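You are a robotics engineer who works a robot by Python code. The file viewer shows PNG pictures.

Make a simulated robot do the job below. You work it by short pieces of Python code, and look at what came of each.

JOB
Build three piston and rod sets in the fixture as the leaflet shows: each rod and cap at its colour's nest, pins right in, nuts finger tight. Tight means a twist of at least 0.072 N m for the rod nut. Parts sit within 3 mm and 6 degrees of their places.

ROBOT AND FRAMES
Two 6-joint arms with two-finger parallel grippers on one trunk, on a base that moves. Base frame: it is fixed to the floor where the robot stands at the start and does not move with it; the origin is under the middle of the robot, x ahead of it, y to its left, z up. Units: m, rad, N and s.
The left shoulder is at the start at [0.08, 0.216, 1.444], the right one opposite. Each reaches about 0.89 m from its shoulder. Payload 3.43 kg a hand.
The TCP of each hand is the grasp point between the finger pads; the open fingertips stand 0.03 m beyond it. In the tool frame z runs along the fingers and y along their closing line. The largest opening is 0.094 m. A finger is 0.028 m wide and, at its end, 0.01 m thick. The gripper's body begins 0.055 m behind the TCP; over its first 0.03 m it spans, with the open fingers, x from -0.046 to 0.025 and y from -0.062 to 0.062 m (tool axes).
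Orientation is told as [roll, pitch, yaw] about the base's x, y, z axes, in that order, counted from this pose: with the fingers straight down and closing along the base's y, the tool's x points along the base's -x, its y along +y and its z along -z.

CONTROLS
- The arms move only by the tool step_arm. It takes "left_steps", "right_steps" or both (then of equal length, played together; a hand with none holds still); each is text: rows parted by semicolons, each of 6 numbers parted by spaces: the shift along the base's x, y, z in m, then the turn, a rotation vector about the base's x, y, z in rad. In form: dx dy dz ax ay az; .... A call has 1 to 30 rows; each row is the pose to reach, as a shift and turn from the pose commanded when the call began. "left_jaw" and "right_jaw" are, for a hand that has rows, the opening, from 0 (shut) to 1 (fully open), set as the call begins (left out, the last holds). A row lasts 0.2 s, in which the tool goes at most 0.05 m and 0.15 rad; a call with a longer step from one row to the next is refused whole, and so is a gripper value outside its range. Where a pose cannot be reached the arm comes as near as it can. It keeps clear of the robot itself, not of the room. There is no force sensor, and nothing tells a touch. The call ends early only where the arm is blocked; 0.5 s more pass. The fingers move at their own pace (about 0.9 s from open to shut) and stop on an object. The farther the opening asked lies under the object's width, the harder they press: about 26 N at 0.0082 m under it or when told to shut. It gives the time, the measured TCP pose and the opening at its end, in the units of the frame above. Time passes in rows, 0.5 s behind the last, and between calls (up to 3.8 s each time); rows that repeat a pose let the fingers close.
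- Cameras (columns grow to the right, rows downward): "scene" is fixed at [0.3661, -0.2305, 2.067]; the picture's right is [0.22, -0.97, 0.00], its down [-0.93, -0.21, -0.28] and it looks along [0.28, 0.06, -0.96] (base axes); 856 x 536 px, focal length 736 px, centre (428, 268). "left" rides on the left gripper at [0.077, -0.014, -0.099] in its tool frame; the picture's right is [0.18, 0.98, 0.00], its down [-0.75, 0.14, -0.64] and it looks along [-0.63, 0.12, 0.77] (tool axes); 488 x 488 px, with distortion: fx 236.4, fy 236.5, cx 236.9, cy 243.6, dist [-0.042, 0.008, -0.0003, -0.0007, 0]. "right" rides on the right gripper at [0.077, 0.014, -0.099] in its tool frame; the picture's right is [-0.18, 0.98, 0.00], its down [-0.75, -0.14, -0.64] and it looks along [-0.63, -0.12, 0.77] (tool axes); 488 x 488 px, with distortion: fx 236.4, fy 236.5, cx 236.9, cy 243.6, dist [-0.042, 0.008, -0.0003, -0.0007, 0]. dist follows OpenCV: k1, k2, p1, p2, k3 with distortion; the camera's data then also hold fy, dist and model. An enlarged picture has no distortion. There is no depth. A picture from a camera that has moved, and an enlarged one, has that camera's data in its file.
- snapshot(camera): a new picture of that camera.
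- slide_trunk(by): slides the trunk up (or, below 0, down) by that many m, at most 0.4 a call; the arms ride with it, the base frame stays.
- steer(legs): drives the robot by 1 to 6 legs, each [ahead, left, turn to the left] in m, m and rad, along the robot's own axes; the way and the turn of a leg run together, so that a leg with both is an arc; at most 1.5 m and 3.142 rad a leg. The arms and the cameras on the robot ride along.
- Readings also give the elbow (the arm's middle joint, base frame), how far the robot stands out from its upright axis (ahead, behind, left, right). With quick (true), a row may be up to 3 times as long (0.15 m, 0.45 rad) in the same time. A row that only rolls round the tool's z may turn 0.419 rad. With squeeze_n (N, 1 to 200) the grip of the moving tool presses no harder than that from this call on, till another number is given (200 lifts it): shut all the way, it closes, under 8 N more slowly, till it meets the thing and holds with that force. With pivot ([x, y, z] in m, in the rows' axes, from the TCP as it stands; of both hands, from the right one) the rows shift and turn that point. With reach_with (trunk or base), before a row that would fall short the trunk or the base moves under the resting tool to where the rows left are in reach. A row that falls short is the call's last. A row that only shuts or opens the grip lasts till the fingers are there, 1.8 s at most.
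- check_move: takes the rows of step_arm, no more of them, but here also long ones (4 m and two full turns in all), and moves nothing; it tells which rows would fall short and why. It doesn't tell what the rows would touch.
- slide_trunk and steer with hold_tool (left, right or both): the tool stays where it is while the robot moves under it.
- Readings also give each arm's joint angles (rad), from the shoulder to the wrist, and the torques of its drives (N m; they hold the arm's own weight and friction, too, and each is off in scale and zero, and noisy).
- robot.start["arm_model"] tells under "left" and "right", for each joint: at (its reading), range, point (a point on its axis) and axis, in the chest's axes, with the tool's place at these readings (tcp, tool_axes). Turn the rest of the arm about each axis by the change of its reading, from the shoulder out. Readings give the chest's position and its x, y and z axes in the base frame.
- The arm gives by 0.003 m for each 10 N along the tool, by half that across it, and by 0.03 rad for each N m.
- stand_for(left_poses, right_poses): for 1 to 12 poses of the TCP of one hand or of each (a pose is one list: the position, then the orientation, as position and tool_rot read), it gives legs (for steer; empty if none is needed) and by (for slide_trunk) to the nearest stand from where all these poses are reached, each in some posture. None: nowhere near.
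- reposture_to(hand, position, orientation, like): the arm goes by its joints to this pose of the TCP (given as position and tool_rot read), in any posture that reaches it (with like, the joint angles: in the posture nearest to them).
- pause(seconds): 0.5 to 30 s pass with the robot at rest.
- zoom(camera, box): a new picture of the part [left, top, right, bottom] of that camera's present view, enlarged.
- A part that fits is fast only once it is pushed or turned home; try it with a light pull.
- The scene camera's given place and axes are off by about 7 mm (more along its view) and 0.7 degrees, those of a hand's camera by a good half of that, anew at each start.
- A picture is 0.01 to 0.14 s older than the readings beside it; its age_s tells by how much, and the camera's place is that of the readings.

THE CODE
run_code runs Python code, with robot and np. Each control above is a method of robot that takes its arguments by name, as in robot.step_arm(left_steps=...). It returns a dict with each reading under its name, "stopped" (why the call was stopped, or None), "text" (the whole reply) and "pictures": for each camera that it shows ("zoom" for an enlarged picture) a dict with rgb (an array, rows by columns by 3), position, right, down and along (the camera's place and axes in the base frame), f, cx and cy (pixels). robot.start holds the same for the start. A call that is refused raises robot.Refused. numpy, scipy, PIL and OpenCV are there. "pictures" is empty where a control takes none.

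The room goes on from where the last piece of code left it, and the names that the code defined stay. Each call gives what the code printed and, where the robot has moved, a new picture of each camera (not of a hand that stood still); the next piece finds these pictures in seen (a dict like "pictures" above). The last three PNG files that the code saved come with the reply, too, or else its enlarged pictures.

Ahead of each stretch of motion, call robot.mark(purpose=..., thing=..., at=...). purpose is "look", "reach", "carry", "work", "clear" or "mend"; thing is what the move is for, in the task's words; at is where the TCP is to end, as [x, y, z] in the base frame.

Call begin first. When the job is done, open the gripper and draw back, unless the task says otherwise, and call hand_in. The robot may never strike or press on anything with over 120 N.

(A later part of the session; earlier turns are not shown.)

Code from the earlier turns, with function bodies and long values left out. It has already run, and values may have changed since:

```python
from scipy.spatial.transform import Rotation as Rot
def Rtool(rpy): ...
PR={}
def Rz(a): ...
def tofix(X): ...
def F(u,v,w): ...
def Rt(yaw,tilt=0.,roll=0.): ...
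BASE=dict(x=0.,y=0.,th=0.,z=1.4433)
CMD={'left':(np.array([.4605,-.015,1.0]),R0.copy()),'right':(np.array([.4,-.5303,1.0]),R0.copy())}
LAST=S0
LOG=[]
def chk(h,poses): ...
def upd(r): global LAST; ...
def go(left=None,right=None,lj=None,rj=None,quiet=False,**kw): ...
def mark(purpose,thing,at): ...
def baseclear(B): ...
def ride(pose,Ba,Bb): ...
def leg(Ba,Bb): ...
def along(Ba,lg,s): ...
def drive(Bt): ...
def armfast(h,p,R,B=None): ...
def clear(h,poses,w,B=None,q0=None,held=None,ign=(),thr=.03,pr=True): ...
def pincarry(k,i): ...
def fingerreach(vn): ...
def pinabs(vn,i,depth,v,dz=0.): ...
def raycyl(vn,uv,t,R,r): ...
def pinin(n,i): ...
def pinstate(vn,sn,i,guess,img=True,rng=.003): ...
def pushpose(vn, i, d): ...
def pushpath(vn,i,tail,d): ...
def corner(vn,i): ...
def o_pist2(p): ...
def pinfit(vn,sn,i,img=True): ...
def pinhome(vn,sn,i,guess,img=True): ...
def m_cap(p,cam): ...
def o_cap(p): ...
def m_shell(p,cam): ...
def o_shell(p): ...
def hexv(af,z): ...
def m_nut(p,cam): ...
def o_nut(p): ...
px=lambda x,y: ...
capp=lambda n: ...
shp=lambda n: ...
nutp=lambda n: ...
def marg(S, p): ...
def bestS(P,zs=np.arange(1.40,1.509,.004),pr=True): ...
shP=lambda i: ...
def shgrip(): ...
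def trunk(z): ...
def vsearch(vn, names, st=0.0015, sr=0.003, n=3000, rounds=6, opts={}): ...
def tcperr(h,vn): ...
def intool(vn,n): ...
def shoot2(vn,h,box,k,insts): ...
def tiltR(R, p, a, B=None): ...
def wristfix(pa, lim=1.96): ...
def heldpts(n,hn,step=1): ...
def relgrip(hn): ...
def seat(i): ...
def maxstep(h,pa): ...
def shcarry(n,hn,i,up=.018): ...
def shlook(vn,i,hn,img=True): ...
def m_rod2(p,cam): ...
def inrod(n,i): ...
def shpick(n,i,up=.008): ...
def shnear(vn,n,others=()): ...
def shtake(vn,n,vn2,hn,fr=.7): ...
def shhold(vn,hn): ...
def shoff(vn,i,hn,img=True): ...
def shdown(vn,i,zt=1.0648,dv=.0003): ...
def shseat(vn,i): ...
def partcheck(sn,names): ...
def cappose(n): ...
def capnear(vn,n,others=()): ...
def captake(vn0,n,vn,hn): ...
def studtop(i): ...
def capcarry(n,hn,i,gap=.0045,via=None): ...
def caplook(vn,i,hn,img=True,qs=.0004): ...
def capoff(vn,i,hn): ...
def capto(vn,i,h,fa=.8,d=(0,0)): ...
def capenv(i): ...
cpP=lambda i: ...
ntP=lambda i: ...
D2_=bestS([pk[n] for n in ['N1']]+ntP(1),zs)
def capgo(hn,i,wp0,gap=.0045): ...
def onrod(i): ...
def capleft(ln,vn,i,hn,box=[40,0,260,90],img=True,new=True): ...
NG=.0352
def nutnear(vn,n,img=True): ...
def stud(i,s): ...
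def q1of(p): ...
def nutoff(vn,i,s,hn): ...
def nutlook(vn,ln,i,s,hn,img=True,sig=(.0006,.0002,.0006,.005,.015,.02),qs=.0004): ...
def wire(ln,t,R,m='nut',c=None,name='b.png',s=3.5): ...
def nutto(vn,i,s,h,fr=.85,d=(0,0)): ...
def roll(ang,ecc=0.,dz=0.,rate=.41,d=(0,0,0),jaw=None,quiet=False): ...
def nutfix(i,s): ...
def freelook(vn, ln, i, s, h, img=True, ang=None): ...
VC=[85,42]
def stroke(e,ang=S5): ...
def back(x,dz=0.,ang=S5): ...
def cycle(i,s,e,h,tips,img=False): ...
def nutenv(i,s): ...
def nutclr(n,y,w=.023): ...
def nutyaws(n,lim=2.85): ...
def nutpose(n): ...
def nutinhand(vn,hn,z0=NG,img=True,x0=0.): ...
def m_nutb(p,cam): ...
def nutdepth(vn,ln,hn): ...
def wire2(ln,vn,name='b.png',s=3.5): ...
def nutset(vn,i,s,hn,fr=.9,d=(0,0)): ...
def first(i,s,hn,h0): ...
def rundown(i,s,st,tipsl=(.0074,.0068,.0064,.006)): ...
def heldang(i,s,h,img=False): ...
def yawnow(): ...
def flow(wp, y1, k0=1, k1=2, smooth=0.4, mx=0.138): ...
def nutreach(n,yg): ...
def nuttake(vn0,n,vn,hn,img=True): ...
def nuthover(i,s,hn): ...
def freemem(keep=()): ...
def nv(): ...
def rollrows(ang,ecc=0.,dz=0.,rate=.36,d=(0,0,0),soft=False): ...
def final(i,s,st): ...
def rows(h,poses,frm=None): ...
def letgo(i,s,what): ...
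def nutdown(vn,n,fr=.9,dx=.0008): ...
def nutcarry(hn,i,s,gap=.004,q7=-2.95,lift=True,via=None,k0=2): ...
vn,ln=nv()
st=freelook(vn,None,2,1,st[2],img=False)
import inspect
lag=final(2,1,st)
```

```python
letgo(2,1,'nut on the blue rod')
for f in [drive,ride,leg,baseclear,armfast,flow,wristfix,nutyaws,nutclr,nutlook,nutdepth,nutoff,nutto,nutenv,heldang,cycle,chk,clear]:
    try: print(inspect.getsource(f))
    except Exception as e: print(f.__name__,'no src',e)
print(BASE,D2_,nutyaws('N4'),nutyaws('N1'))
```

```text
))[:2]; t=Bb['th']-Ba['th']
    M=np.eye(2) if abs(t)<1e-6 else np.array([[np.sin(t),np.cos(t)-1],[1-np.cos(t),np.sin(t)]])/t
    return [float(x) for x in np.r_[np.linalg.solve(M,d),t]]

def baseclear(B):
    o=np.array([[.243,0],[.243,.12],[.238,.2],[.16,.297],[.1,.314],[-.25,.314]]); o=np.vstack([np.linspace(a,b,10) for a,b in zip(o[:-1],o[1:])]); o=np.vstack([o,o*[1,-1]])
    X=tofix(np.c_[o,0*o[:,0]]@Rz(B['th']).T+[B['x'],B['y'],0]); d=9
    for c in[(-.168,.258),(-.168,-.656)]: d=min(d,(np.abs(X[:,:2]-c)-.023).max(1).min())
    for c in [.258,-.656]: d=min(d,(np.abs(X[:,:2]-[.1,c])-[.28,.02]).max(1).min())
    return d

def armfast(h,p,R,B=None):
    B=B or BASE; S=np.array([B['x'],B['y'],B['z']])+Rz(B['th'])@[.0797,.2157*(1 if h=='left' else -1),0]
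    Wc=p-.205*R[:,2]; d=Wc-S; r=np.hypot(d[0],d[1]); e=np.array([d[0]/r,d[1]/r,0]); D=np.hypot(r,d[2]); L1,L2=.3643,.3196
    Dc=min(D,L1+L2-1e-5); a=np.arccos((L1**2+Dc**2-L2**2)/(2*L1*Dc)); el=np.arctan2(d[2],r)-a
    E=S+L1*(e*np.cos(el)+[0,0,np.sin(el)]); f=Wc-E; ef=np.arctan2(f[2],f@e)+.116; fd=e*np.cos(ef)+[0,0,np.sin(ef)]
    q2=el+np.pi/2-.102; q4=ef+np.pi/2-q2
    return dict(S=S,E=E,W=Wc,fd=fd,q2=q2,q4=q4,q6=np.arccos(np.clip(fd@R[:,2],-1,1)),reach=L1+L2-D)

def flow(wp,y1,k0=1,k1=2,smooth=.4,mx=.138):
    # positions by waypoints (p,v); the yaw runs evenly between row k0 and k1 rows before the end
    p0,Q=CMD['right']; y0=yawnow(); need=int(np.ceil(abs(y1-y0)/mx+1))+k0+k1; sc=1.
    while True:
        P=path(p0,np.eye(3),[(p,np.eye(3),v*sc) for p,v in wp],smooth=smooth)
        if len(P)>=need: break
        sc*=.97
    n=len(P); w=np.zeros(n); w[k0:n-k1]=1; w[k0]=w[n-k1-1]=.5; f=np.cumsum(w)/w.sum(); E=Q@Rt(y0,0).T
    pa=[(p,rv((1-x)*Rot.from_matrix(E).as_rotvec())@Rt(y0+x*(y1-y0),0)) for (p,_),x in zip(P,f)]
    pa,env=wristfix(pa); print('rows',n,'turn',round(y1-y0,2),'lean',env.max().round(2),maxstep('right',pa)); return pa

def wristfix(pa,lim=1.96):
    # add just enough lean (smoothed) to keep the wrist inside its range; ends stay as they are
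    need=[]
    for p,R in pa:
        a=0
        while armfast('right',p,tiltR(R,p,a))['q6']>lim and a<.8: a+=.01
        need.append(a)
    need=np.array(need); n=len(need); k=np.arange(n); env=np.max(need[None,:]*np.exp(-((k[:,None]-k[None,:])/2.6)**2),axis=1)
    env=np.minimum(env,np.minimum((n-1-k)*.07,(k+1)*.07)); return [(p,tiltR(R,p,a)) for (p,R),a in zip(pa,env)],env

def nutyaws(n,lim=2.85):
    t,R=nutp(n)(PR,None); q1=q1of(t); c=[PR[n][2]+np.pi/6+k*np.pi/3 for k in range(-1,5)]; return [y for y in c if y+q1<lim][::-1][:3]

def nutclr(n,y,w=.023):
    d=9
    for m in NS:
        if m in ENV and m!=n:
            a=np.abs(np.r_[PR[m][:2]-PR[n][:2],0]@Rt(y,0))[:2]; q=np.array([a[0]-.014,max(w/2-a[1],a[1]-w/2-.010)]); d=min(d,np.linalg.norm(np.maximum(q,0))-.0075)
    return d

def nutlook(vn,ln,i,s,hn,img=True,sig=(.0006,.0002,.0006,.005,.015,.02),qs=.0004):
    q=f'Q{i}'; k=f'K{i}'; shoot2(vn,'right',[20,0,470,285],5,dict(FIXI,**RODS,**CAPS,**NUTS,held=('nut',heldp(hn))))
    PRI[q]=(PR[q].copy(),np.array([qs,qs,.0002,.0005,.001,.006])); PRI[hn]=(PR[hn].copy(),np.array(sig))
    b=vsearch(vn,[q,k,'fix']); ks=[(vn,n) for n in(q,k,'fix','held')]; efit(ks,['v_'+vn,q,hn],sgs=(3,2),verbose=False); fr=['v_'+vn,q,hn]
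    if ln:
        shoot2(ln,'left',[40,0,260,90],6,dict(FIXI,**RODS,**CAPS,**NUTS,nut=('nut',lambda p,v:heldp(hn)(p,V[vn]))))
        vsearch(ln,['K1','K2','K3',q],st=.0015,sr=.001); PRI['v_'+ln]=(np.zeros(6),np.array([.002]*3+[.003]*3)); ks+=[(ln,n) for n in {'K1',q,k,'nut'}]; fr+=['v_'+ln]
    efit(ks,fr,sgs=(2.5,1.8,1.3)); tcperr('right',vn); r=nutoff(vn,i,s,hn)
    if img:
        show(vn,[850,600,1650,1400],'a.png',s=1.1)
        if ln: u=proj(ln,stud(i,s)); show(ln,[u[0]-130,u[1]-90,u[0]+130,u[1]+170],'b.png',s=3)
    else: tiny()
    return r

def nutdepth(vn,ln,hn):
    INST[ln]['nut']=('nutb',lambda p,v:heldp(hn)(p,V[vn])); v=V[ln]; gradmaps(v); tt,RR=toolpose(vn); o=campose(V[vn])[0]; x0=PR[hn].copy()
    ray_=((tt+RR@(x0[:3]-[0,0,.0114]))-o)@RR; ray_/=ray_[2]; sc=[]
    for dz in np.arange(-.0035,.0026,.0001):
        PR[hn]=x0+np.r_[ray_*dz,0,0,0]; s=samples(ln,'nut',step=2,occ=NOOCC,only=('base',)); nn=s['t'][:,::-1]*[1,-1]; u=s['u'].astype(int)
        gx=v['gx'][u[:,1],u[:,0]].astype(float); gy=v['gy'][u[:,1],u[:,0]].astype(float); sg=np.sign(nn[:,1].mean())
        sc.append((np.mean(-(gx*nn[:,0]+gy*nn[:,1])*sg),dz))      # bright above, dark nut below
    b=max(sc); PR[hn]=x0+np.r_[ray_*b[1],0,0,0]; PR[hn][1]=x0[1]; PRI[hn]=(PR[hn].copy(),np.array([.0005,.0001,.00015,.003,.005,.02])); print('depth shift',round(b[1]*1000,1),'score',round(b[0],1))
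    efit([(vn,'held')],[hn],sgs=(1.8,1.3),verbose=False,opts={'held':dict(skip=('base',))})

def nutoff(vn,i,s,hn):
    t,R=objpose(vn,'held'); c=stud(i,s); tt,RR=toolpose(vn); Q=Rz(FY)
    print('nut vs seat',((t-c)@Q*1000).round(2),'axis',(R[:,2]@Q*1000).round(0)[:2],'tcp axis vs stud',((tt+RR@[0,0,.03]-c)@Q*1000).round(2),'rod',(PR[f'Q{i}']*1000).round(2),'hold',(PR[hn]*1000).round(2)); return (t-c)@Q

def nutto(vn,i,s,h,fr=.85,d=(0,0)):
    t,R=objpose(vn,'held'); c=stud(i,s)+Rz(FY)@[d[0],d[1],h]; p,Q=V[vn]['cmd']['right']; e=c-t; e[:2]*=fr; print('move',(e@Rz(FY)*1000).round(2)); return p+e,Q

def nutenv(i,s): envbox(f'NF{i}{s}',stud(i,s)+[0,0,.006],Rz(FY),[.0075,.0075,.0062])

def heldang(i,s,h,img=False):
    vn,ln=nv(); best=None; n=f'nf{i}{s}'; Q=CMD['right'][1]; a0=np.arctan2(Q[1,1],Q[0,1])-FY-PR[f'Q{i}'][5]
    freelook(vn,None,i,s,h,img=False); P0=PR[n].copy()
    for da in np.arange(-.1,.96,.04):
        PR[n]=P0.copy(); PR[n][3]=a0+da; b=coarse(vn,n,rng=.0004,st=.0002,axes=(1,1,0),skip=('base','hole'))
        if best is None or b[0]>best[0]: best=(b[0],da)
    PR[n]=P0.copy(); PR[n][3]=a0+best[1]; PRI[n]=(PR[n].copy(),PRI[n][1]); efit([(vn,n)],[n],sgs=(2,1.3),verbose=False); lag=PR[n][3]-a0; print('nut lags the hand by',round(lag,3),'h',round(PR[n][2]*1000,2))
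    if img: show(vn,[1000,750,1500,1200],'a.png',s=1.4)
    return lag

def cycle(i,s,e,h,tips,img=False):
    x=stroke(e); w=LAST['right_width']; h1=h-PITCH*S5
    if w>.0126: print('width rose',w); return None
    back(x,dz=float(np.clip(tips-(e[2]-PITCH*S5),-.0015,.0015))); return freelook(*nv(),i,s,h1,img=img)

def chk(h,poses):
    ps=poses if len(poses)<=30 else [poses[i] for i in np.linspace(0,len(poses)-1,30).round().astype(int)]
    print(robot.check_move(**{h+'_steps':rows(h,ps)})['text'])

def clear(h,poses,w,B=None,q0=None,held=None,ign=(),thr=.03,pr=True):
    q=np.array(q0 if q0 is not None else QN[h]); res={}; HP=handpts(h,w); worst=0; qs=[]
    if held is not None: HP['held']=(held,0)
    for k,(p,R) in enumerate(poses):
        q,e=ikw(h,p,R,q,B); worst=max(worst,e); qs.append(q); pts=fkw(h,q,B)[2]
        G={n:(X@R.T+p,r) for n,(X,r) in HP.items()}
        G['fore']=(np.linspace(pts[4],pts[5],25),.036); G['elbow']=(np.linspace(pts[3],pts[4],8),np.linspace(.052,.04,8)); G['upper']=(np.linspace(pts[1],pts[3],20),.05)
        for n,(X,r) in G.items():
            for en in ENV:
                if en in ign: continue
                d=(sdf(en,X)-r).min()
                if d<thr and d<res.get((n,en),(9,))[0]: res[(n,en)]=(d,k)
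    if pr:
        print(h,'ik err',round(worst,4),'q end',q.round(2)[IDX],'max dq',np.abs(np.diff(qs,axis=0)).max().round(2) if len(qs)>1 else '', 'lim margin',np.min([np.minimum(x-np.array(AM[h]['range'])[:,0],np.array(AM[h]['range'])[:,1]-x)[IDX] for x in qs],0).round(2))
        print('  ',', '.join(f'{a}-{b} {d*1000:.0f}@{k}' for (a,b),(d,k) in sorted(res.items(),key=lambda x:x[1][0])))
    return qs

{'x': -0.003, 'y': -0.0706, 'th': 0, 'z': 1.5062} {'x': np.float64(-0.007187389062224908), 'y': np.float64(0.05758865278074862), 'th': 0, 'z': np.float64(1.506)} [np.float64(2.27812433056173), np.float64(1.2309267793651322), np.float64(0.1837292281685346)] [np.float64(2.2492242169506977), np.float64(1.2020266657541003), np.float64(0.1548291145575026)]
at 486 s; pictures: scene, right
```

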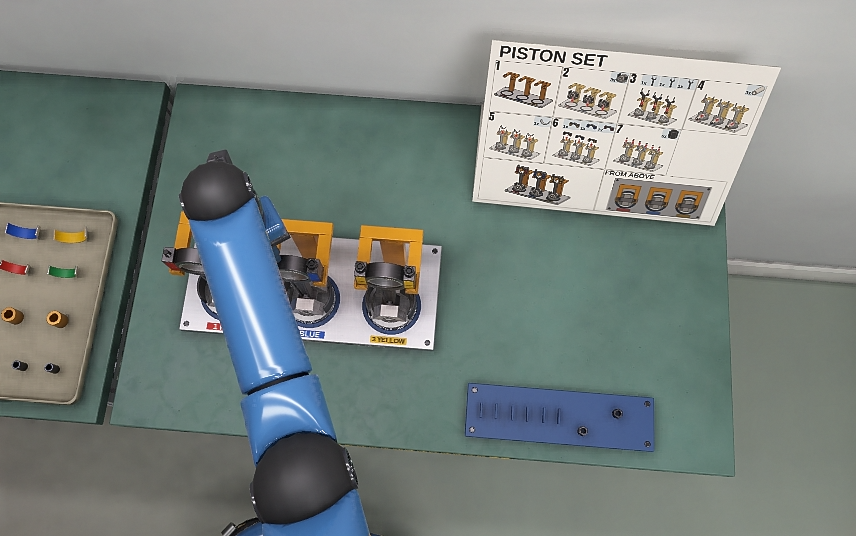

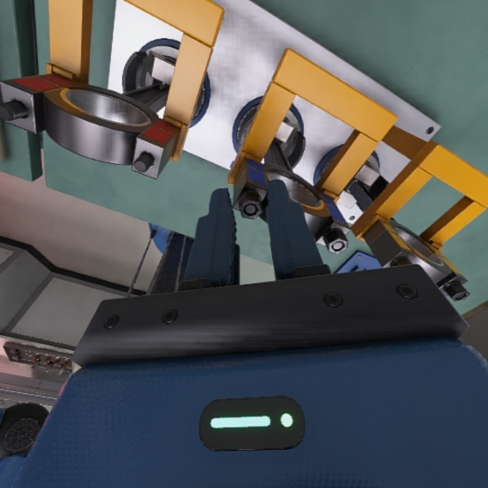

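```python
pa,pg=nutreach('N4',nutyaws('N4')[2]); print(pg)
for B in (BASE,D2_):
    print(baseclear(B),[ (round(armfast('right',p,Rt(0,0),B)['reach'],3),round(armfast('right',p,Rt(0,0),B)['q6'],2)) for p in (stud(1,-1)+[0,0,.04],stud(1,1)+[0,0,.04],stud(2,1)+[0,0,.04],nutp('N1')(PR,None)[0]+[0,0,NG],nutp('N4')(PR,None)[0]+[0,0,NG])])
```

```text
N4 clear 30.0
rows 23 turn 2.58 lean 0.08 (np.float64(0.037), 0.138)
right ik err 0.0 q end [ 0.42  0.51  0.89  0.   -1.4  -0.6 ] max dq 0.22 lim margin [1.3  1.29 0.86 2.86 0.05 0.24]
   finger-N4 2@20, finger-NF21 11@0, finger-Q2t1 11@0, finger-tray 14@20
every row is in reach
[ 0.5475 -0.4953  0.9043]
0.17542925438658324 [(np.float64(-0.01), np.float64(1.43)), (np.float64(-0.045), np.float64(1.44)), (np.float64(0.018), np.float64(1.66)), (np.float64(0.076), np.float64(1.49)), (np.float64(0.034), np.float64(1.37))]
0.1614185616980341 [(np.float64(0.054), np.float64(1.83)), (np.float64(0.029), np.float64(1.72)), (np.float64(0.072), np.float64(1.88)), (np.float64(0.028), np.float64(1.34)), (np.float64(-0.021), np.float64(1.09))]
at 486 s; pictures: scene
```

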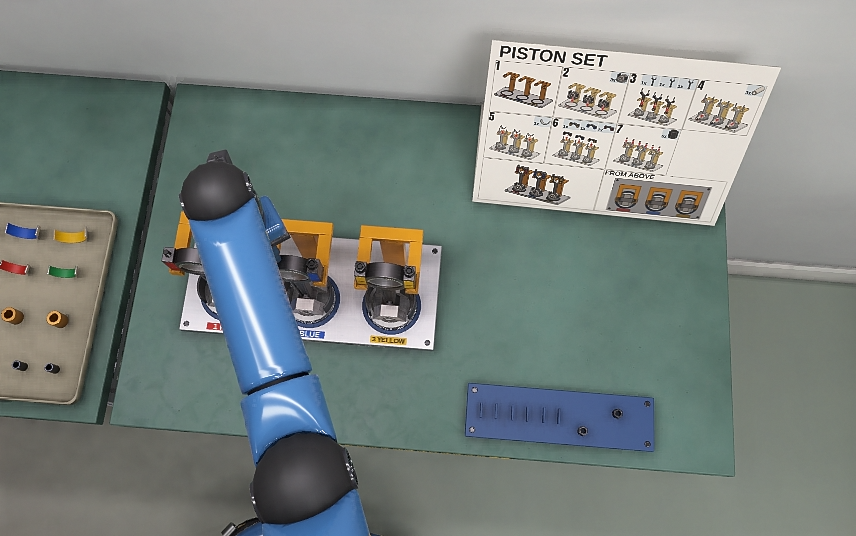

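```python
mark('reach','nut',pg); go(right=pa); nutnear(nv()[0],'N4')
```

```text
right t 491.0 stop None pos [0.5494, -0.4941, 0.9115] err mm [ 1.9  1.2 -0.8] rot mrad [7. 5. 6.] w 0.0215 chest [-0.001, -0.0716, 1.5052]
r126 camera-derived tcp err [-0.3  1.3 -0.4] [6.4 5.  5.9]
('r126', 'N1') 154 med 0.52; ('r126', 'N4') 122 med 0.45; 
true tcp err [ 1.2  2.6 -0.1] [6.1 5.7 5.7]
2.06 nut in tool [ 1.56 -2.12 43.05] flat angle 0.016
a.png origin 700 500 scale 0.85
at 491 s; pictures: scene, right, a.png
```

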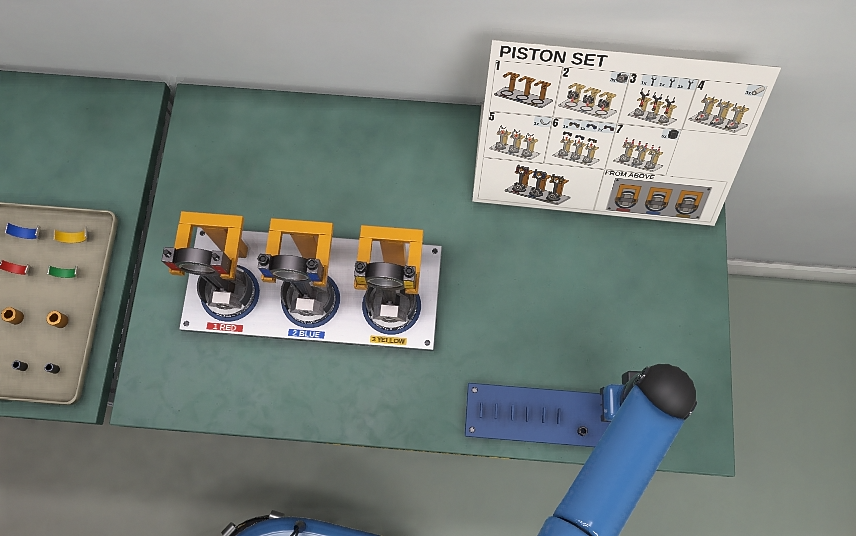

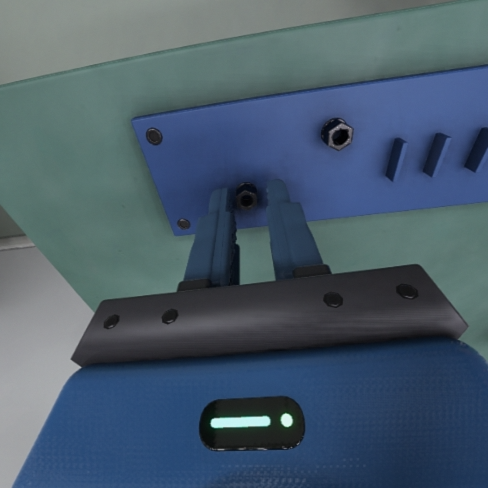

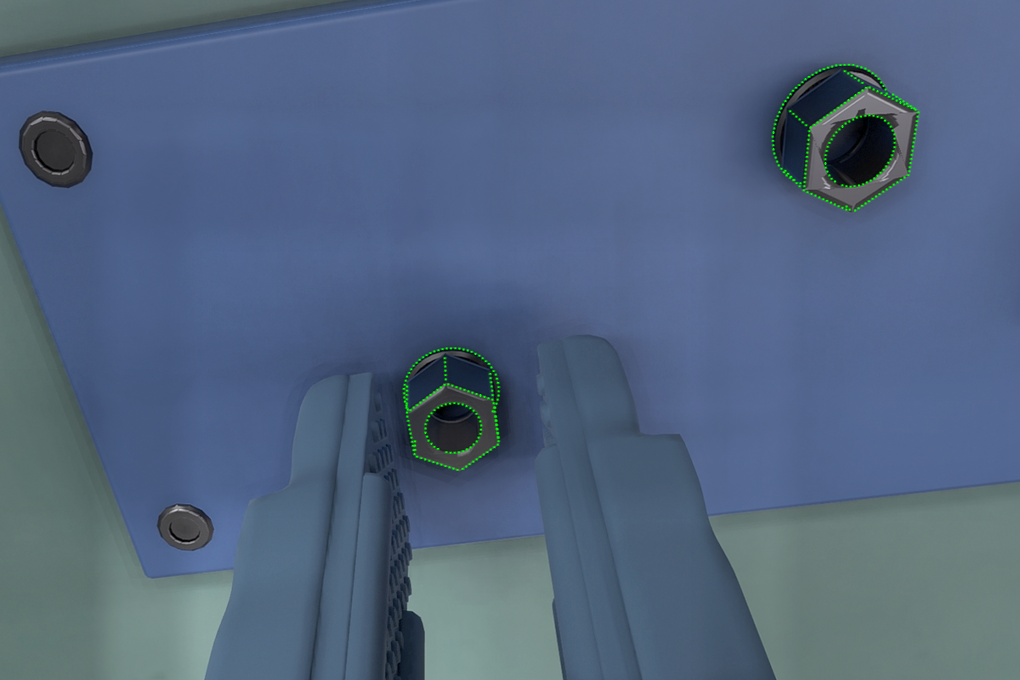

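```python
vn=f'r{VC[0]}'; print([k for k in PR if k.startswith('H') or k.startswith('h')]); nutdown(vn,'N4',dx=.0003); nuttake(vn,'N4',nv()[0],'HN5')
```

```text
['hA', 'hA2', 'hB', 'hB2', 'hC', 'hC2', 'hb', 'hb2', 'hb3', 'hb4', 'hb5', 'hb6', 'hy', 'hy2', 'hy3', 'hy4', 'hy5', 'hr', 'hr2', 'hr3', 'hr4', 'hr5', 'hp0', 'hp0b', 'hp0c', 'hp0d', 'hp1a', 'hp1b', 'hp1c', 'hp1d', 'hp2a', 'hp2b', 'hp2c', 'hp2d', 'hp2e', 'hsA', 'hsB', 'hsC', 'hc1', 'hc2', 'hc3', 'hn5', 'hn3', 'hn0', 'hn2']
right t 492.0 stop None pos [0.5475, -0.4959, 0.9046] err mm [1.3 1.6 0.2] rot mrad [7. 5. 6.] w 0.0215 chest [-0.001, -0.0715, 1.5052]
right t 492.5 stop None pos [0.547, -0.4962, 0.9042] err mm [ 0.8  1.3 -0.2] rot mrad [0. 5. 3.] w 0.0125 chest [-0.0011, -0.0714, 1.5052]
r127 camera-derived tcp err [-0.2  3.1  0. ] [1.  3.7 4.6]
z0 34.83 [0.13 0.17 0.36]
hold [ 0.39 -0.06 34.73 -0.07 -0.46 -6.57] [ 0.29  0.08  0.45  2.96  3.92 14.78]
a.png origin 1300 950 scale 1.5
at 493 s; pictures: scene, right, a.png
```

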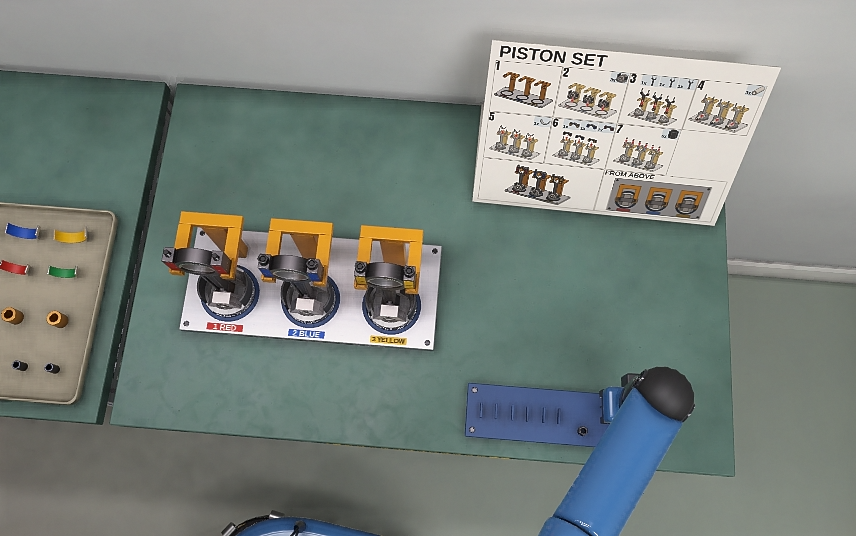

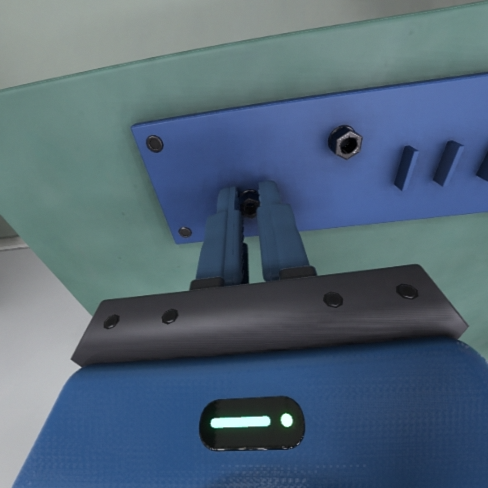

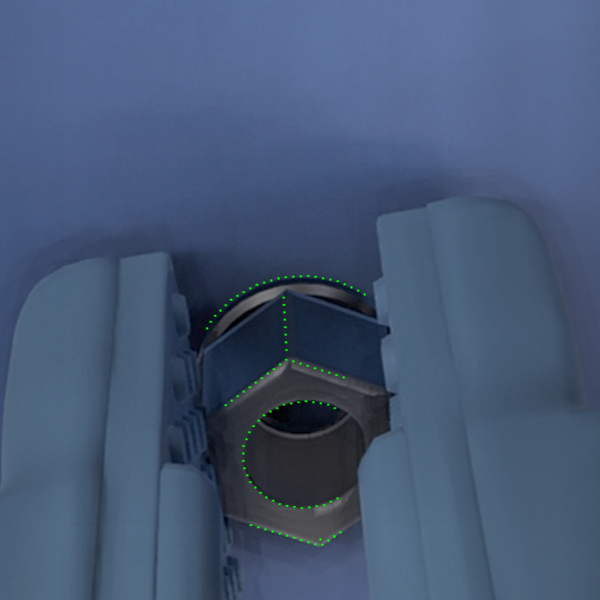

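```python
hn='HN5'; p0,Q=CMD['right']; M=F(-.085,-.27,.215)
pa1=flow([(p0+[0,0,.035],.11),(M,.2)],yawnow()+1.35,k0=2,k1=0,smooth=.45)
clear('right',pa1,.0127,held=heldpts('nut',hn),thr=.03); chk('right',pa1)
Bt=dict(D2_); lg=leg(BASE,Bt); print(lg)
for s_ in (0.25,.5,.75,1.):
    Bs=along(BASE,lg,s_); print(round(baseclear(Bs),3))
    clear('right',[ride(pa1[-1],BASE,Bs)],.0127,B=Bs,held=heldpts('nut',hn),thr=.05)
    clear('left',[ride(CMD['left'],BASE,Bs)],.034,B=Bs,thr=.06)
print(LAST['robot x, y, heading'],LAST['chest position'],BASE)
```

```text
rows 13 turn 1.35 lean 0.05 (np.float64(0.033), 0.136)
right ik err 0.0 q end [-0.07  0.46  1.54  0.   -2.   -1.47] max dq 0.1 lim margin [1.44 1.54 0.84 2.86 0.01 1.54]
   held-tray 6@0, finger-tray 10@0, held-table 13@0, finger-table 18@0
every row is in reach
[-0.004187389062224908, 0.12818865278074862, 0.0]
0.172
right ik err 0.0 q end [-0.07  0.46  1.54  0.   -2.   -1.47] max dq  lim margin [1.8  1.61 1.03 2.86 0.01 1.54]
   
left ik err 0.0 q end [ 1.37 -0.07  2.19  1.49 -1.86 -1.06] max dq  lim margin [0.5  1.09 0.38 1.38 0.14 1.94]
   
0.168
right ik err 0.0 q end [-0.07  0.46  1.54  0.   -2.   -1.47] max dq  lim margin [1.8  1.61 1.03 2.86 0.01 1.54]
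   finger-K3 48@0
left ik err 0.0 q end [ 1.37 -0.07  2.19  1.49 -1.86 -1.06] max dq  lim margin [0.5  1.09 0.38 1.38 0.14 1.94]
   
0.165
right ik err 0.0 q end [-0.07  0.46  1.54  0.   -2.   -1.47] max dq  lim margin [1.8  1.61 1.03 2.86 0.01 1.54]
   finger-K3 40@0, finger-NF3-1 43@0, finger-Q3a 46@0, finger-Q3t-1 47@0, finger-armR3 48@0
left ik err 0.0 q end [ 1.37 -0.07  2.19  1.49 -1.86 -1.06] max dq  lim margin [0.5  1.09 0.38 1.38 0.14 1.94]
   
0.161
right ik err 0.0 q end [-0.07  0.46  1.54  0.   -2.   -1.47] max dq  lim margin [1.8  1.61 1.03 2.86 0.01 1.54]
   finger-K3 37@0, finger-Q3a 43@0, finger-NF3-1 44@0, finger-NF31 47@0, finger-Q3t-1 48@0, finger-armR3 49@0
left ik err 0.0 q end [ 1.37 -0.07  2.19  1.49 -1.86 -1.06] max dq  lim margin [0.5  1.09 0.38 1.38 0.14 1.94]
   
[-0.0058, -0.0719, -0.002] [-0.0011, -0.0714, 1.5052] {'x': -0.003, 'y': -0.0706, 'th': 0, 'z': 1.5062}
at 493 s; pictures: scene
```

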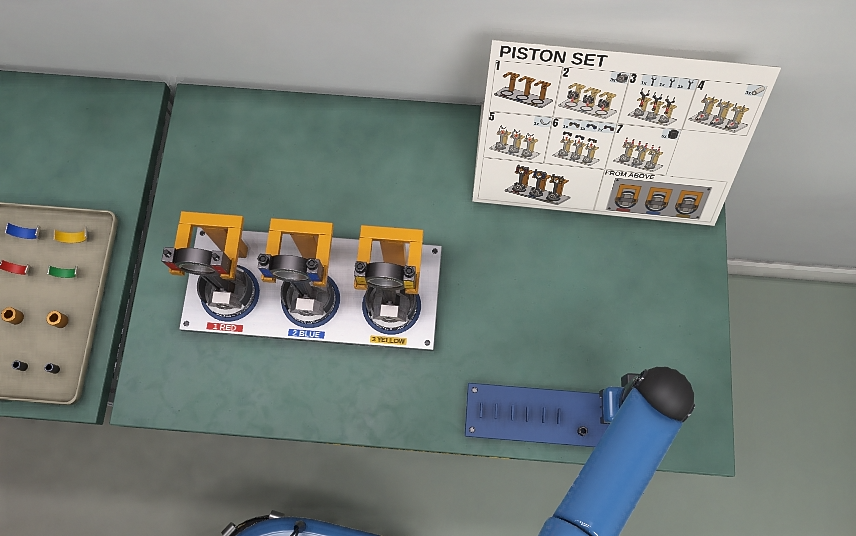

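```python
M=F(-.07,-.42,.125)
pa1=flow([(p0+[0,0,.035],.11),(M,.18)],yawnow()+.7,k0=2,k1=0,smooth=.45)
clear('right',pa1,.0127,held=heldpts('nut',hn),thr=.03); chk('right',pa1)
for s_ in (.5,1.,1.15):
    Bs=along(BASE,lg,s_)
    clear('right',[ride(pa1[-1],BASE,Bs)],.0127,B=Bs,held=heldpts('nut',hn),thr=.07)
print(tofix(p0))
```

```text
rows 9 turn 0.7 lean 0.0 (np.float64(0.029), 0.117)
right ik err 0.0 q end [ 0.21  0.57  1.07  0.   -1.64 -1.09] max dq 0.09 lim margin [1.44 1.6  0.84 2.86 0.37 1.91]
   held-tray 5@0, finger-tray 10@0, held-table 13@0, finger-table 17@0
every row is in reach
right ik err 0.0 q end [ 0.21  0.57  1.07  0.   -1.64 -1.09] max dq  lim margin [1.66 1.6  1.04 2.86 0.37 1.91]
   
right ik err 0.0 q end [ 0.21  0.57  1.07  0.   -1.64 -1.09] max dq  lim margin [1.66 1.6  1.04 2.86 0.37 1.91]
   
right ik err 0.0 q end [ 0.21  0.57  1.07  0.   -1.64 -1.09] max dq  lim margin [1.66 1.6  1.04 2.86 0.37 1.91]
   body-armR3 54@0, body-Q3a 56@0, body-K3 56@0, body-NF3-1 58@0, body-Q3t-1 63@0
[-0.1472 -0.509   0.0294]
at 493 s; pictures: scene
```

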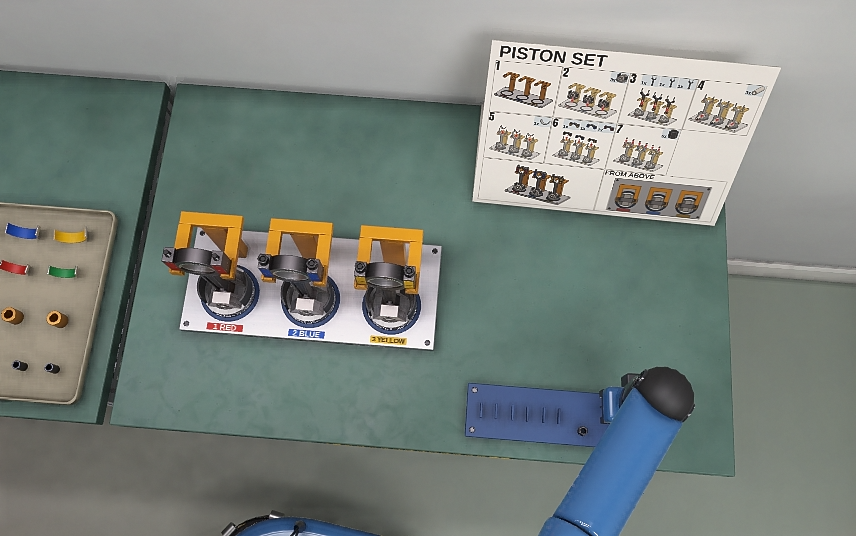

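```python
mark('carry','nut',pa1[-1][0]); go(right=pa1)
mark('carry','nut',ride(pa1[-1],BASE,Bt)[0])
c0=np.array(LAST['chest position']); B0=dict(BASE); o0=np.array(LAST['robot x, y, heading']); err0={h:(np.array(LAST[h+'_position'])-CMD[h][0]) for h in CMD}; cm0=dict(CMD)
r=robot.steer(legs=[[-.002,.128,0]]); upd(r); print(r['text'])
o1=np.array(r['robot x, y, heading']); print(o0,o1,c0,r['chest position'],err0)
```

```text
right t 494.7 stop None pos [0.6094, -0.3979, 1.0009] err mm [-0.6  0.5  0.9] rot mrad [-3.  5. -1.] w 0.0125 chest [-0.0009, -0.0715, 1.5052]
time_s: 496.7
left_position: [0.321, 0.4891, 1.2315]
left_tool_rot: [0.006, -1.35, -0.422]
left_width: 0.0338
left_joint angles: [1.365, -0.068, 0.0, 2.189, 1.485, -1.862, -1.058]
left_joint torques: [0.54, 8.24, 0.88, 5.84, 1.07, 0.76, -0.09]
left_elbow: [0.078, 0.2869, 1.1406]
right_position: [0.6071, -0.2684, 1.0001]
right_tool_rot: [-0.002, 0.006, 0.886]
right_width: 0.0125
right_joint angles: [0.204, 0.559, 0.0, 1.087, -0.005, -1.649, -1.089]
right_joint torques: [0.46, 12.51, 0.22, 8.41, 0.11, -0.07, 0.04]
right_elbow: [0.2956, -0.2045, 1.2185]
trunk travel left (down, up): [-0.837, 0.003]
robot x, y, heading: [-0.0036, 0.052, 0.0]
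stands out: [0.665, 0.36, 0.577, 0.399]
chest position: [-0.0036, 0.0596, 1.5053]
chest axes: [[1.0, -0.001, -0.0001], [0.001, 1.0, -0.0014], [0.0001, 0.0013, 1.0]]
[-0.0058 -0.0719 -0.002 ] [-0.0036  0.052   0.    ] [-0.0009 -0.0715  1.5052] [-0.0036, 0.0596, 1.5053] {'left': array([ 0.002 ,  0.0003, -0.0006]), 'right': array([-0.0006,  0.0005,  0.0009])}
at 497 s; pictures: scene, right, left
```

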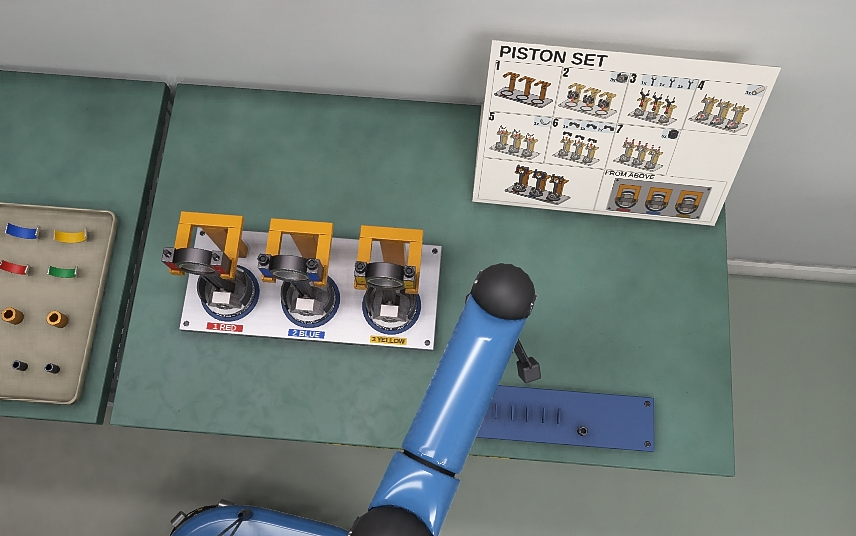

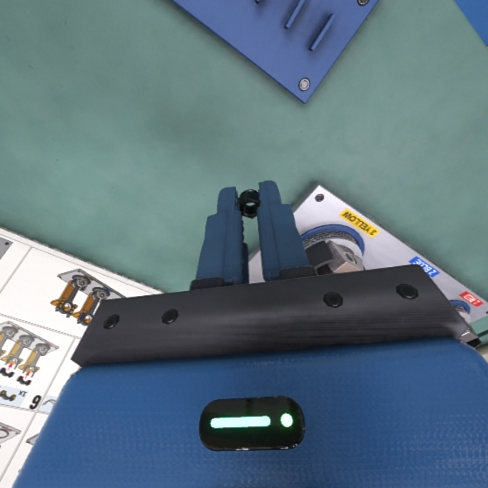

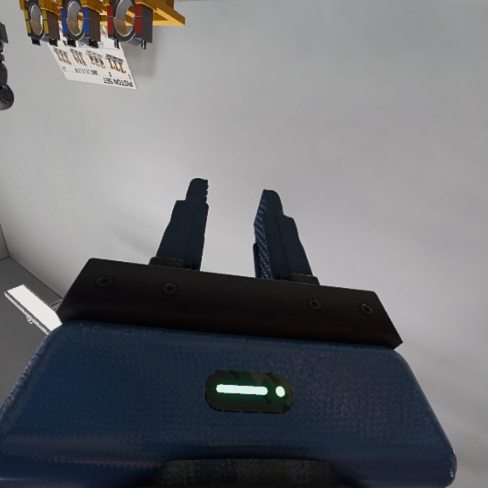

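```python
BASE.update(x=-.0055,y=.0598,th=0,z=1.5062)
CMD['left']=(np.array(LAST['left_position']),Rtool(LAST['left_tool_rot']))
CMD['right']=(np.array(LAST['right_position'])-np.array([-.0004,.0003,.0004]),Rz(-.001)@cm0['right'][1])
LOG[-1]['cmd']=dict(CMD)
print((Rot.from_matrix(Rtool(LAST['right_tool_rot'])@CMD['right'][1].T).as_rotvec()*1000).round(0), tofix(CMD['right'][0]))
pa=nutcarry(hn,1,-1,lift=False,via=[F(-.075,-.23,.19),F(-.075,-.13,.245),F(-.06,.0,.258)],k0=0)
print(np.array([tofix(p) for p,_ in pa]).round(3)[::2])
```

```text
[-6.  2.  3.] [-0.0541 -0.2912  0.1247]
rows 21 turn 2.56 lean 0.19 (np.float64(0.029), 0.139)
right ik err 0.0 q end [-0.49  0.8   1.06  0.   -1.86 -2.95] max dq 0.13 lim margin [1.38 1.36 0.81 2.86 0.05 0.05]
   held-Q1t-1 4@20, finger-Q1t-1 8@20, held-K1 10@20, finger-K1 15@20
every row is in reach
[[-0.056 -0.287  0.129]
 [-0.066 -0.255  0.163]
 [-0.075 -0.212  0.2  ]
 [-0.075 -0.161  0.228]
 [-0.072 -0.107  0.247]
 [-0.066 -0.05   0.253]
 [-0.057  0.006  0.258]
 [-0.042  0.055  0.262]
 [-0.021  0.083  0.263]
 [-0.003  0.099  0.261]
 [-0.001  0.1    0.256]]
at 497 s; pictures: scene
```

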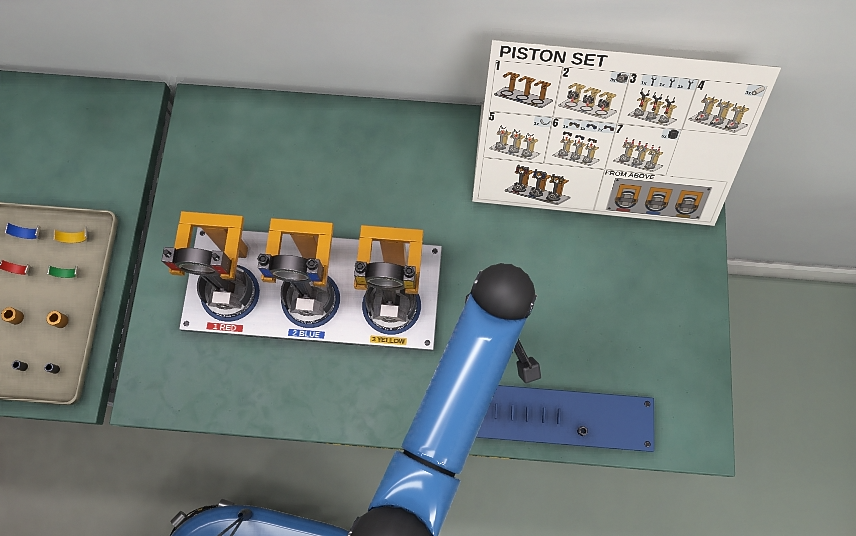

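```python
qs=clear('right',pa[:-4],.0127,held=heldpts('nut',hn),thr=.04)
mark('carry','nut',pa[-1][0]); go(right=pa); vn=nuthover(1,-1,hn)
```

```text
right ik err 0.0 q end [-0.47  0.69  1.3   0.   -1.92 -2.63] max dq 0.13 lim margin [1.4  1.48 0.81 2.86 0.05 0.37]
   held-Q1t-1 16@16, finger-Q1t-1 17@16, held-K1 19@16, finger-K1 23@16, finger-NF21 24@15, finger-K2 27@15, finger-Q2t1 27@13, held-NF21 28@14, held-K2 29@14, finger-NF2-1 31@11, held-Q2t1 33@14, finger-Q2t-1 36@11, finger-K3 37@9, finger-NF31 37@9
right t 501.5 stop None pos [0.6038, 0.1249, 1.1307] err mm [-0.9 -1.6 -0.3] rot mrad [-1. -6.  2.] w 0.0125 chest [-0.0045, 0.0571, 1.5055]
r128 camera-derived tcp err [-0.9 -0.2 -0.7] [-0.4 -4.5  2.6]
l85 camera-derived tcp err [-0.  -1.4 -0.3] [1.7 3.  0.7]
('r128', 'Q1') 345 med 0.99; ('r128', 'K1') 343 med 0.99; ('r128', 'fix') 1666 med 0.48; ('r128', 'held') 57 med 0.6; ('l85', 'Q1') 131 med 0.45; ('l85', 'K1') 316 med 0.42; 
true tcp err [-1.1 -2.5 -0. ] [ 0.3 -6.3  2.1]
nut vs seat [-1.35 -2.38 15.1 ] axis [-5.  1.] tcp axis vs stud [-1.75 -2.4  19.89] rod [-0.59  0.06  1.65  0.11 -0.82  7.14] hold [ 0.37  0.04 34.8   0.01 -1.69  1.75]
depth shift 0.6 score 31.2
nut vs seat [-1.67 -2.42 14.5 ] axis [-4.  1.] tcp axis vs stud [-1.75 -2.4  19.89] rod [-0.59  0.06  1.65  0.11 -0.82  7.14] hold [ 0.04  0.03 35.39 -0.15 -2.39  4.4 ]
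b.png origin 581 170 scale 4
at 501 s; pictures: scene, right, t.png, b.png
```

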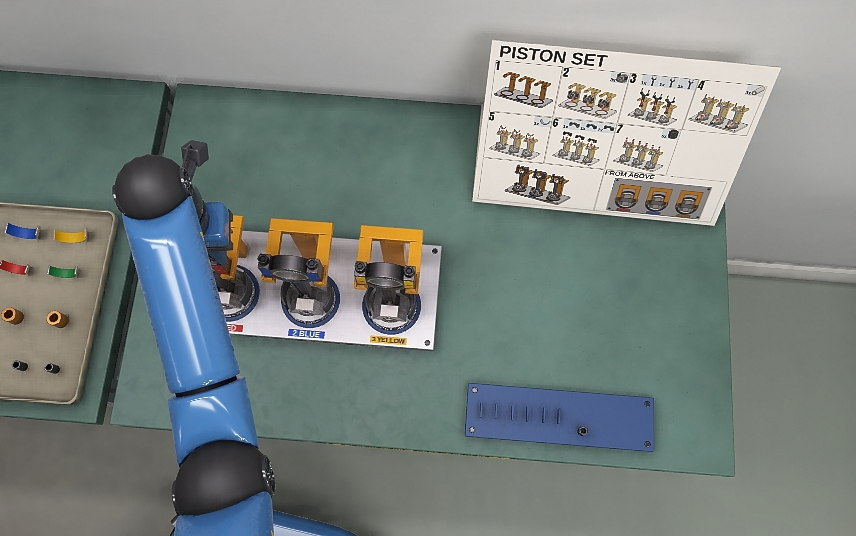

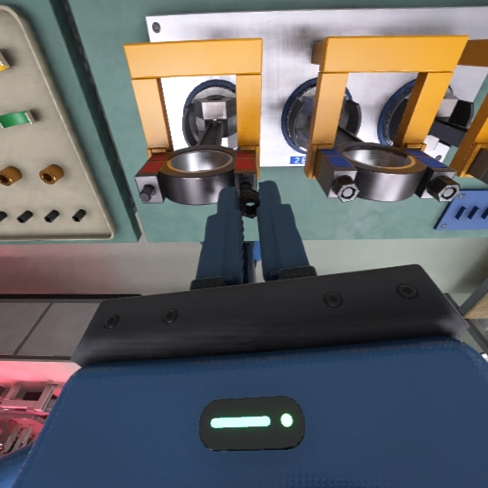

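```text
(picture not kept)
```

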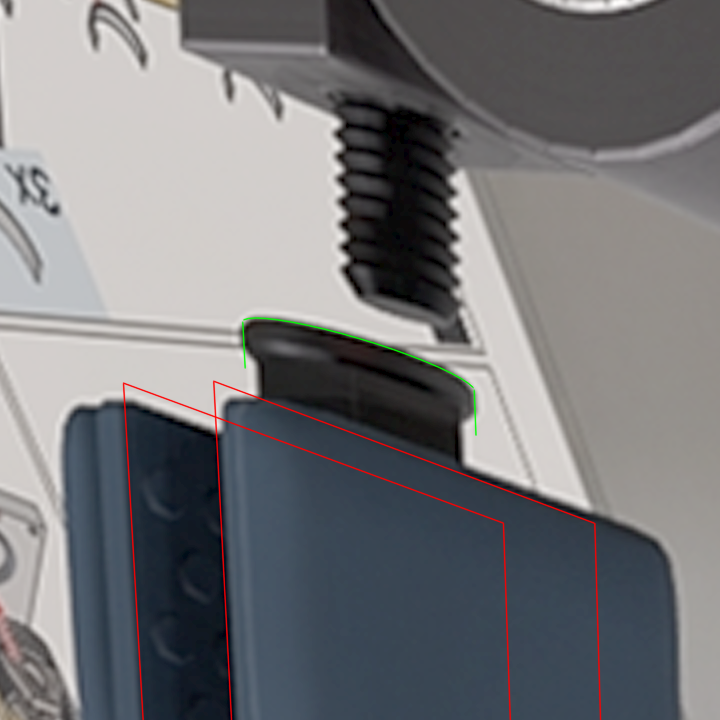

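```python
res=nutset(vn,1,-1,hn,fr=.87)
```

```text
move [  1.45   2.11 -10.9 ]
right t 502.8 stop None pos [0.6043, 0.1276, 1.1222] err mm [-1.5 -1.2  2.1] rot mrad [ 1. -5.  2.] w 0.0125 chest [-0.005, 0.0574, 1.5055]
r129 camera-derived tcp err [-0.7  0.1  3. ] [ 2.  -2.6  2.6]
l86 camera-derived tcp err [-0.4 -1.1 -0.4] [1.5 2.7 0.8]
('r129', 'Q1') 359 med 0.83; ('r129', 'K1') 320 med 0.88; ('r129', 'fix') 1674 med 0.49; ('r129', 'held') 59 med 0.31; ('l86', 'Q1') 117 med 0.46; ('l86', 'K1') 311 med 0.4; 
true tcp err [-0.8 -2.2  1.9] [ 2.2 -4.7  2.1]
nut vs seat [-0.1   0.31  5.58] axis [-2. -1.] tcp axis vs stud [-0.15  0.31 10.96] rod [-0.4  -0.18  1.64  0.29 -3.1   9.1 ] hold [ 0.02  0.01 35.38 -0.46 -3.05  5.89]
b.png origin 590 133 scale 3.5
[0.82, 13.67, 0.16, 6.92, -0.08, 0.1, 0.02]
at 503 s; pictures: scene, right, t.png, b.png
```

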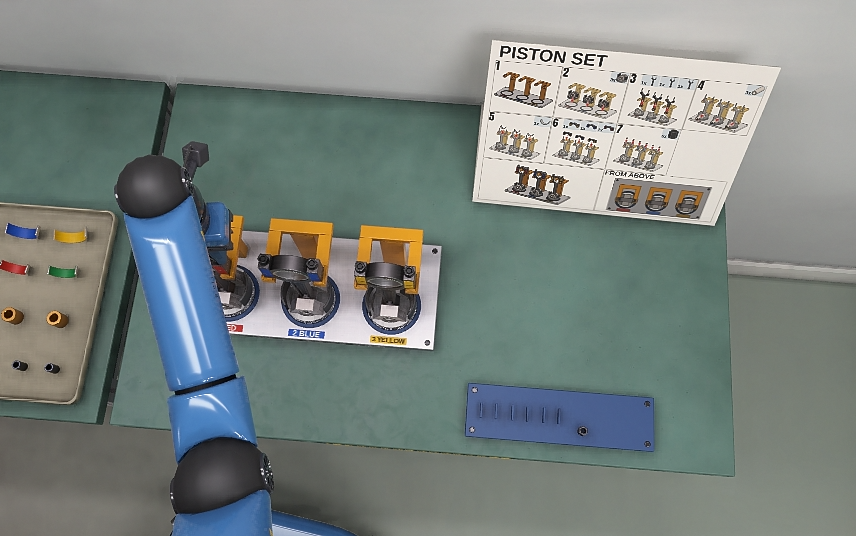

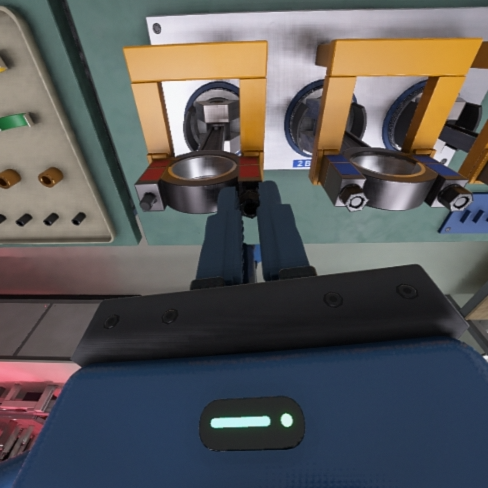

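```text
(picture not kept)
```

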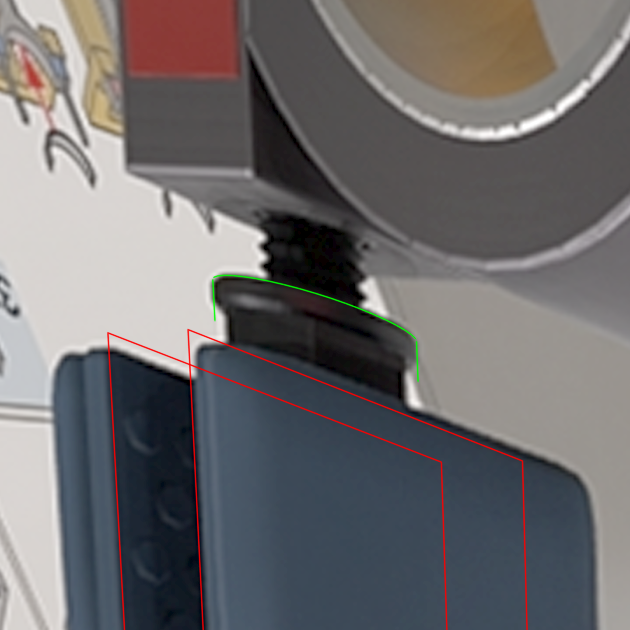

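```python
st=first(1,-1,hn,.0058); print(st)
```

```text
plain rows 16 dt 3.6 err [-0.2 -0.3  1.9] [ 6. -7. -2.] w 0.0121 q7 2.904 tq 13.71 0.01
plain rows 14 dt 4.0 err [-1.  -1.8 -0.7] [-6. -9.  3.] w 0.0203 q7 -2.339 tq 15.1 0.02
r130 camera-derived tcp err [-2.1 -0.4 -0.7] [-3.7 -8.6  6.2]
l87 camera-derived tcp err [ 0.3 -1.3 -0.5] [1.6 3.3 0.7]
nut h 4.9 +- 0.16 flats off 0.016 fingertips vs boss [-0.14 -0.36  7.81] rod [-0.37 -0.15  1.56  0.3  -4.15  8.49]
(array([-0.0001, -0.0004,  0.0078]), np.float64(0.015605357128462116), np.float64(0.00489830399018565))
at 510 s; pictures: scene, right, t.png
```

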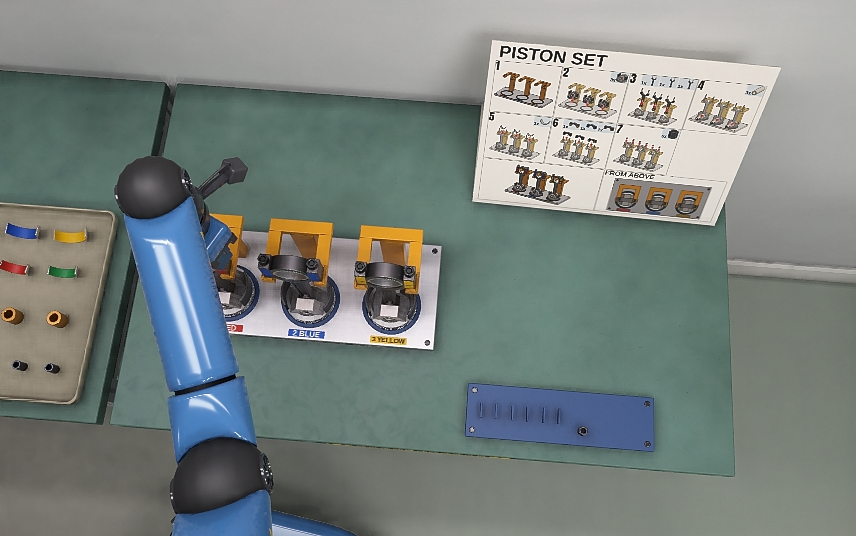

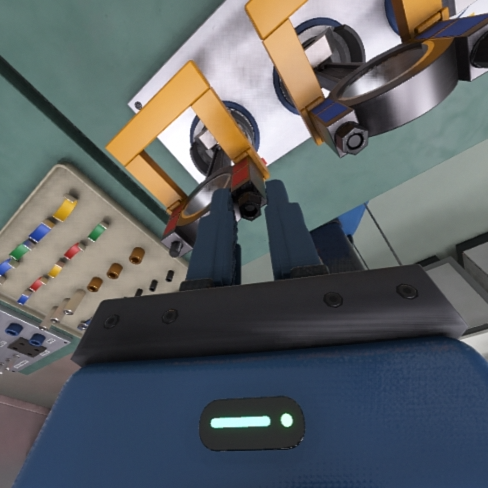

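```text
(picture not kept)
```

```python
st=rundown(1,-1,st,tipsl=(.0074,.0068,.0064,.0063)); print(st)
```

```text
plain rows 14 dt 3.6 err [-0.8 -1.9  0.1] [ 8. -3. -0.] w 0.0124 q7 2.901 tq 15.23 0.01
plain rows 14 dt 3.9 err [-0.5 -2.3  0. ] [-0. -7.  5.] w 0.0202 q7 -2.339 tq 14.68 0.03
r131 camera-derived tcp err [-0.5 -0.7 -0.5] [ 0.3 -5.4  5.1]
l88 camera-derived tcp err [ 0.2 -1.3 -0.4] [1.6 3.2 0.7]
nut h 4.08 +- 0.16 flats off 0.01 fingertips vs boss [ 0.5  -0.34  8.09] rod [-0.41 -0.32  1.49  0.31 -4.73  6.19]
plain rows 14 dt 3.9 err [-0.4 -0.7  1.3] [ 4. -6. -0.] w 0.0123 q7 2.904 tq 14.03 0.04
plain rows 14 dt 3.9 err [-0.7 -1.9 -0.2] [-4. -3.  3.] w 0.0201 q7 -2.335 tq 15.37 0.01
r132 camera-derived tcp err [ 0.5  0.1 -0.3] [-1.3 -2.2  3.7]
l89 camera-derived tcp err [ 0.1 -1.4 -0.3] [1.7 3.1 0.7]
nut h 3.24 +- 0.17 flats off 0.005 fingertips vs boss [ 0.06 -0.08  6.83] rod [-0.47 -0.28  1.44  0.33 -5.37  4.46]
plain rows 14 dt 3.6 err [-0.4  0.1  0.3] [ 3. -4. -2.] w 0.0122 q7 2.904 tq 15.18 0.02
plain rows 14 dt 3.8 err [-0.7 -0.1 -0.1] [-6. -6.  2.] w 0.0202 q7 -2.334 tq 15.37 0.06
r133 camera-derived tcp err [-1.1  0.1  0.2] [-4.7 -2.7  2.6]
l90 camera-derived tcp err [ 0.2 -1.3 -0.4] [1.6 3.1 0.7]
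nut h 2.44 +- 0.16 flats off 0.006 fingertips vs boss [0.07 0.15 6.63] rod [-0.41 -0.16  1.39  0.31 -5.73  5.41]
plain rows 14 dt 4.4 err [ 0.7 -1.   0.7] [4. 1. 2.] w 0.0122 q7 2.901 tq 17.42 -0.01
plain rows 14 dt 3.9 err [-0.4 -0.6  1.3] [-3. -5. 10.] w 0.0202 q7 -2.339 tq 14.85 0.05
r134 camera-derived tcp err [-1.   0.2  1.2] [-4.4 -4.4  8.3]
l91 camera-derived tcp err [ 0.3 -1.3 -0.4] [1.6 3.2 0.7]
nut h 1.6 +- 0.15 flats off 0.009 fingertips vs boss [-0.6   0.02  7.05] rod [-0.03 -0.12  1.3   0.28 -5.85 14.08]
a.png origin 1000 750 scale 1.5
b.png origin 590 116 scale 3.5
(array([-0.0006,  0.    ,  0.0071]), np.float64(0.009416022311925842), np.float64(0.0016035535144654593))
at 541 s; pictures: scene, t.png, a.png, b.png
```

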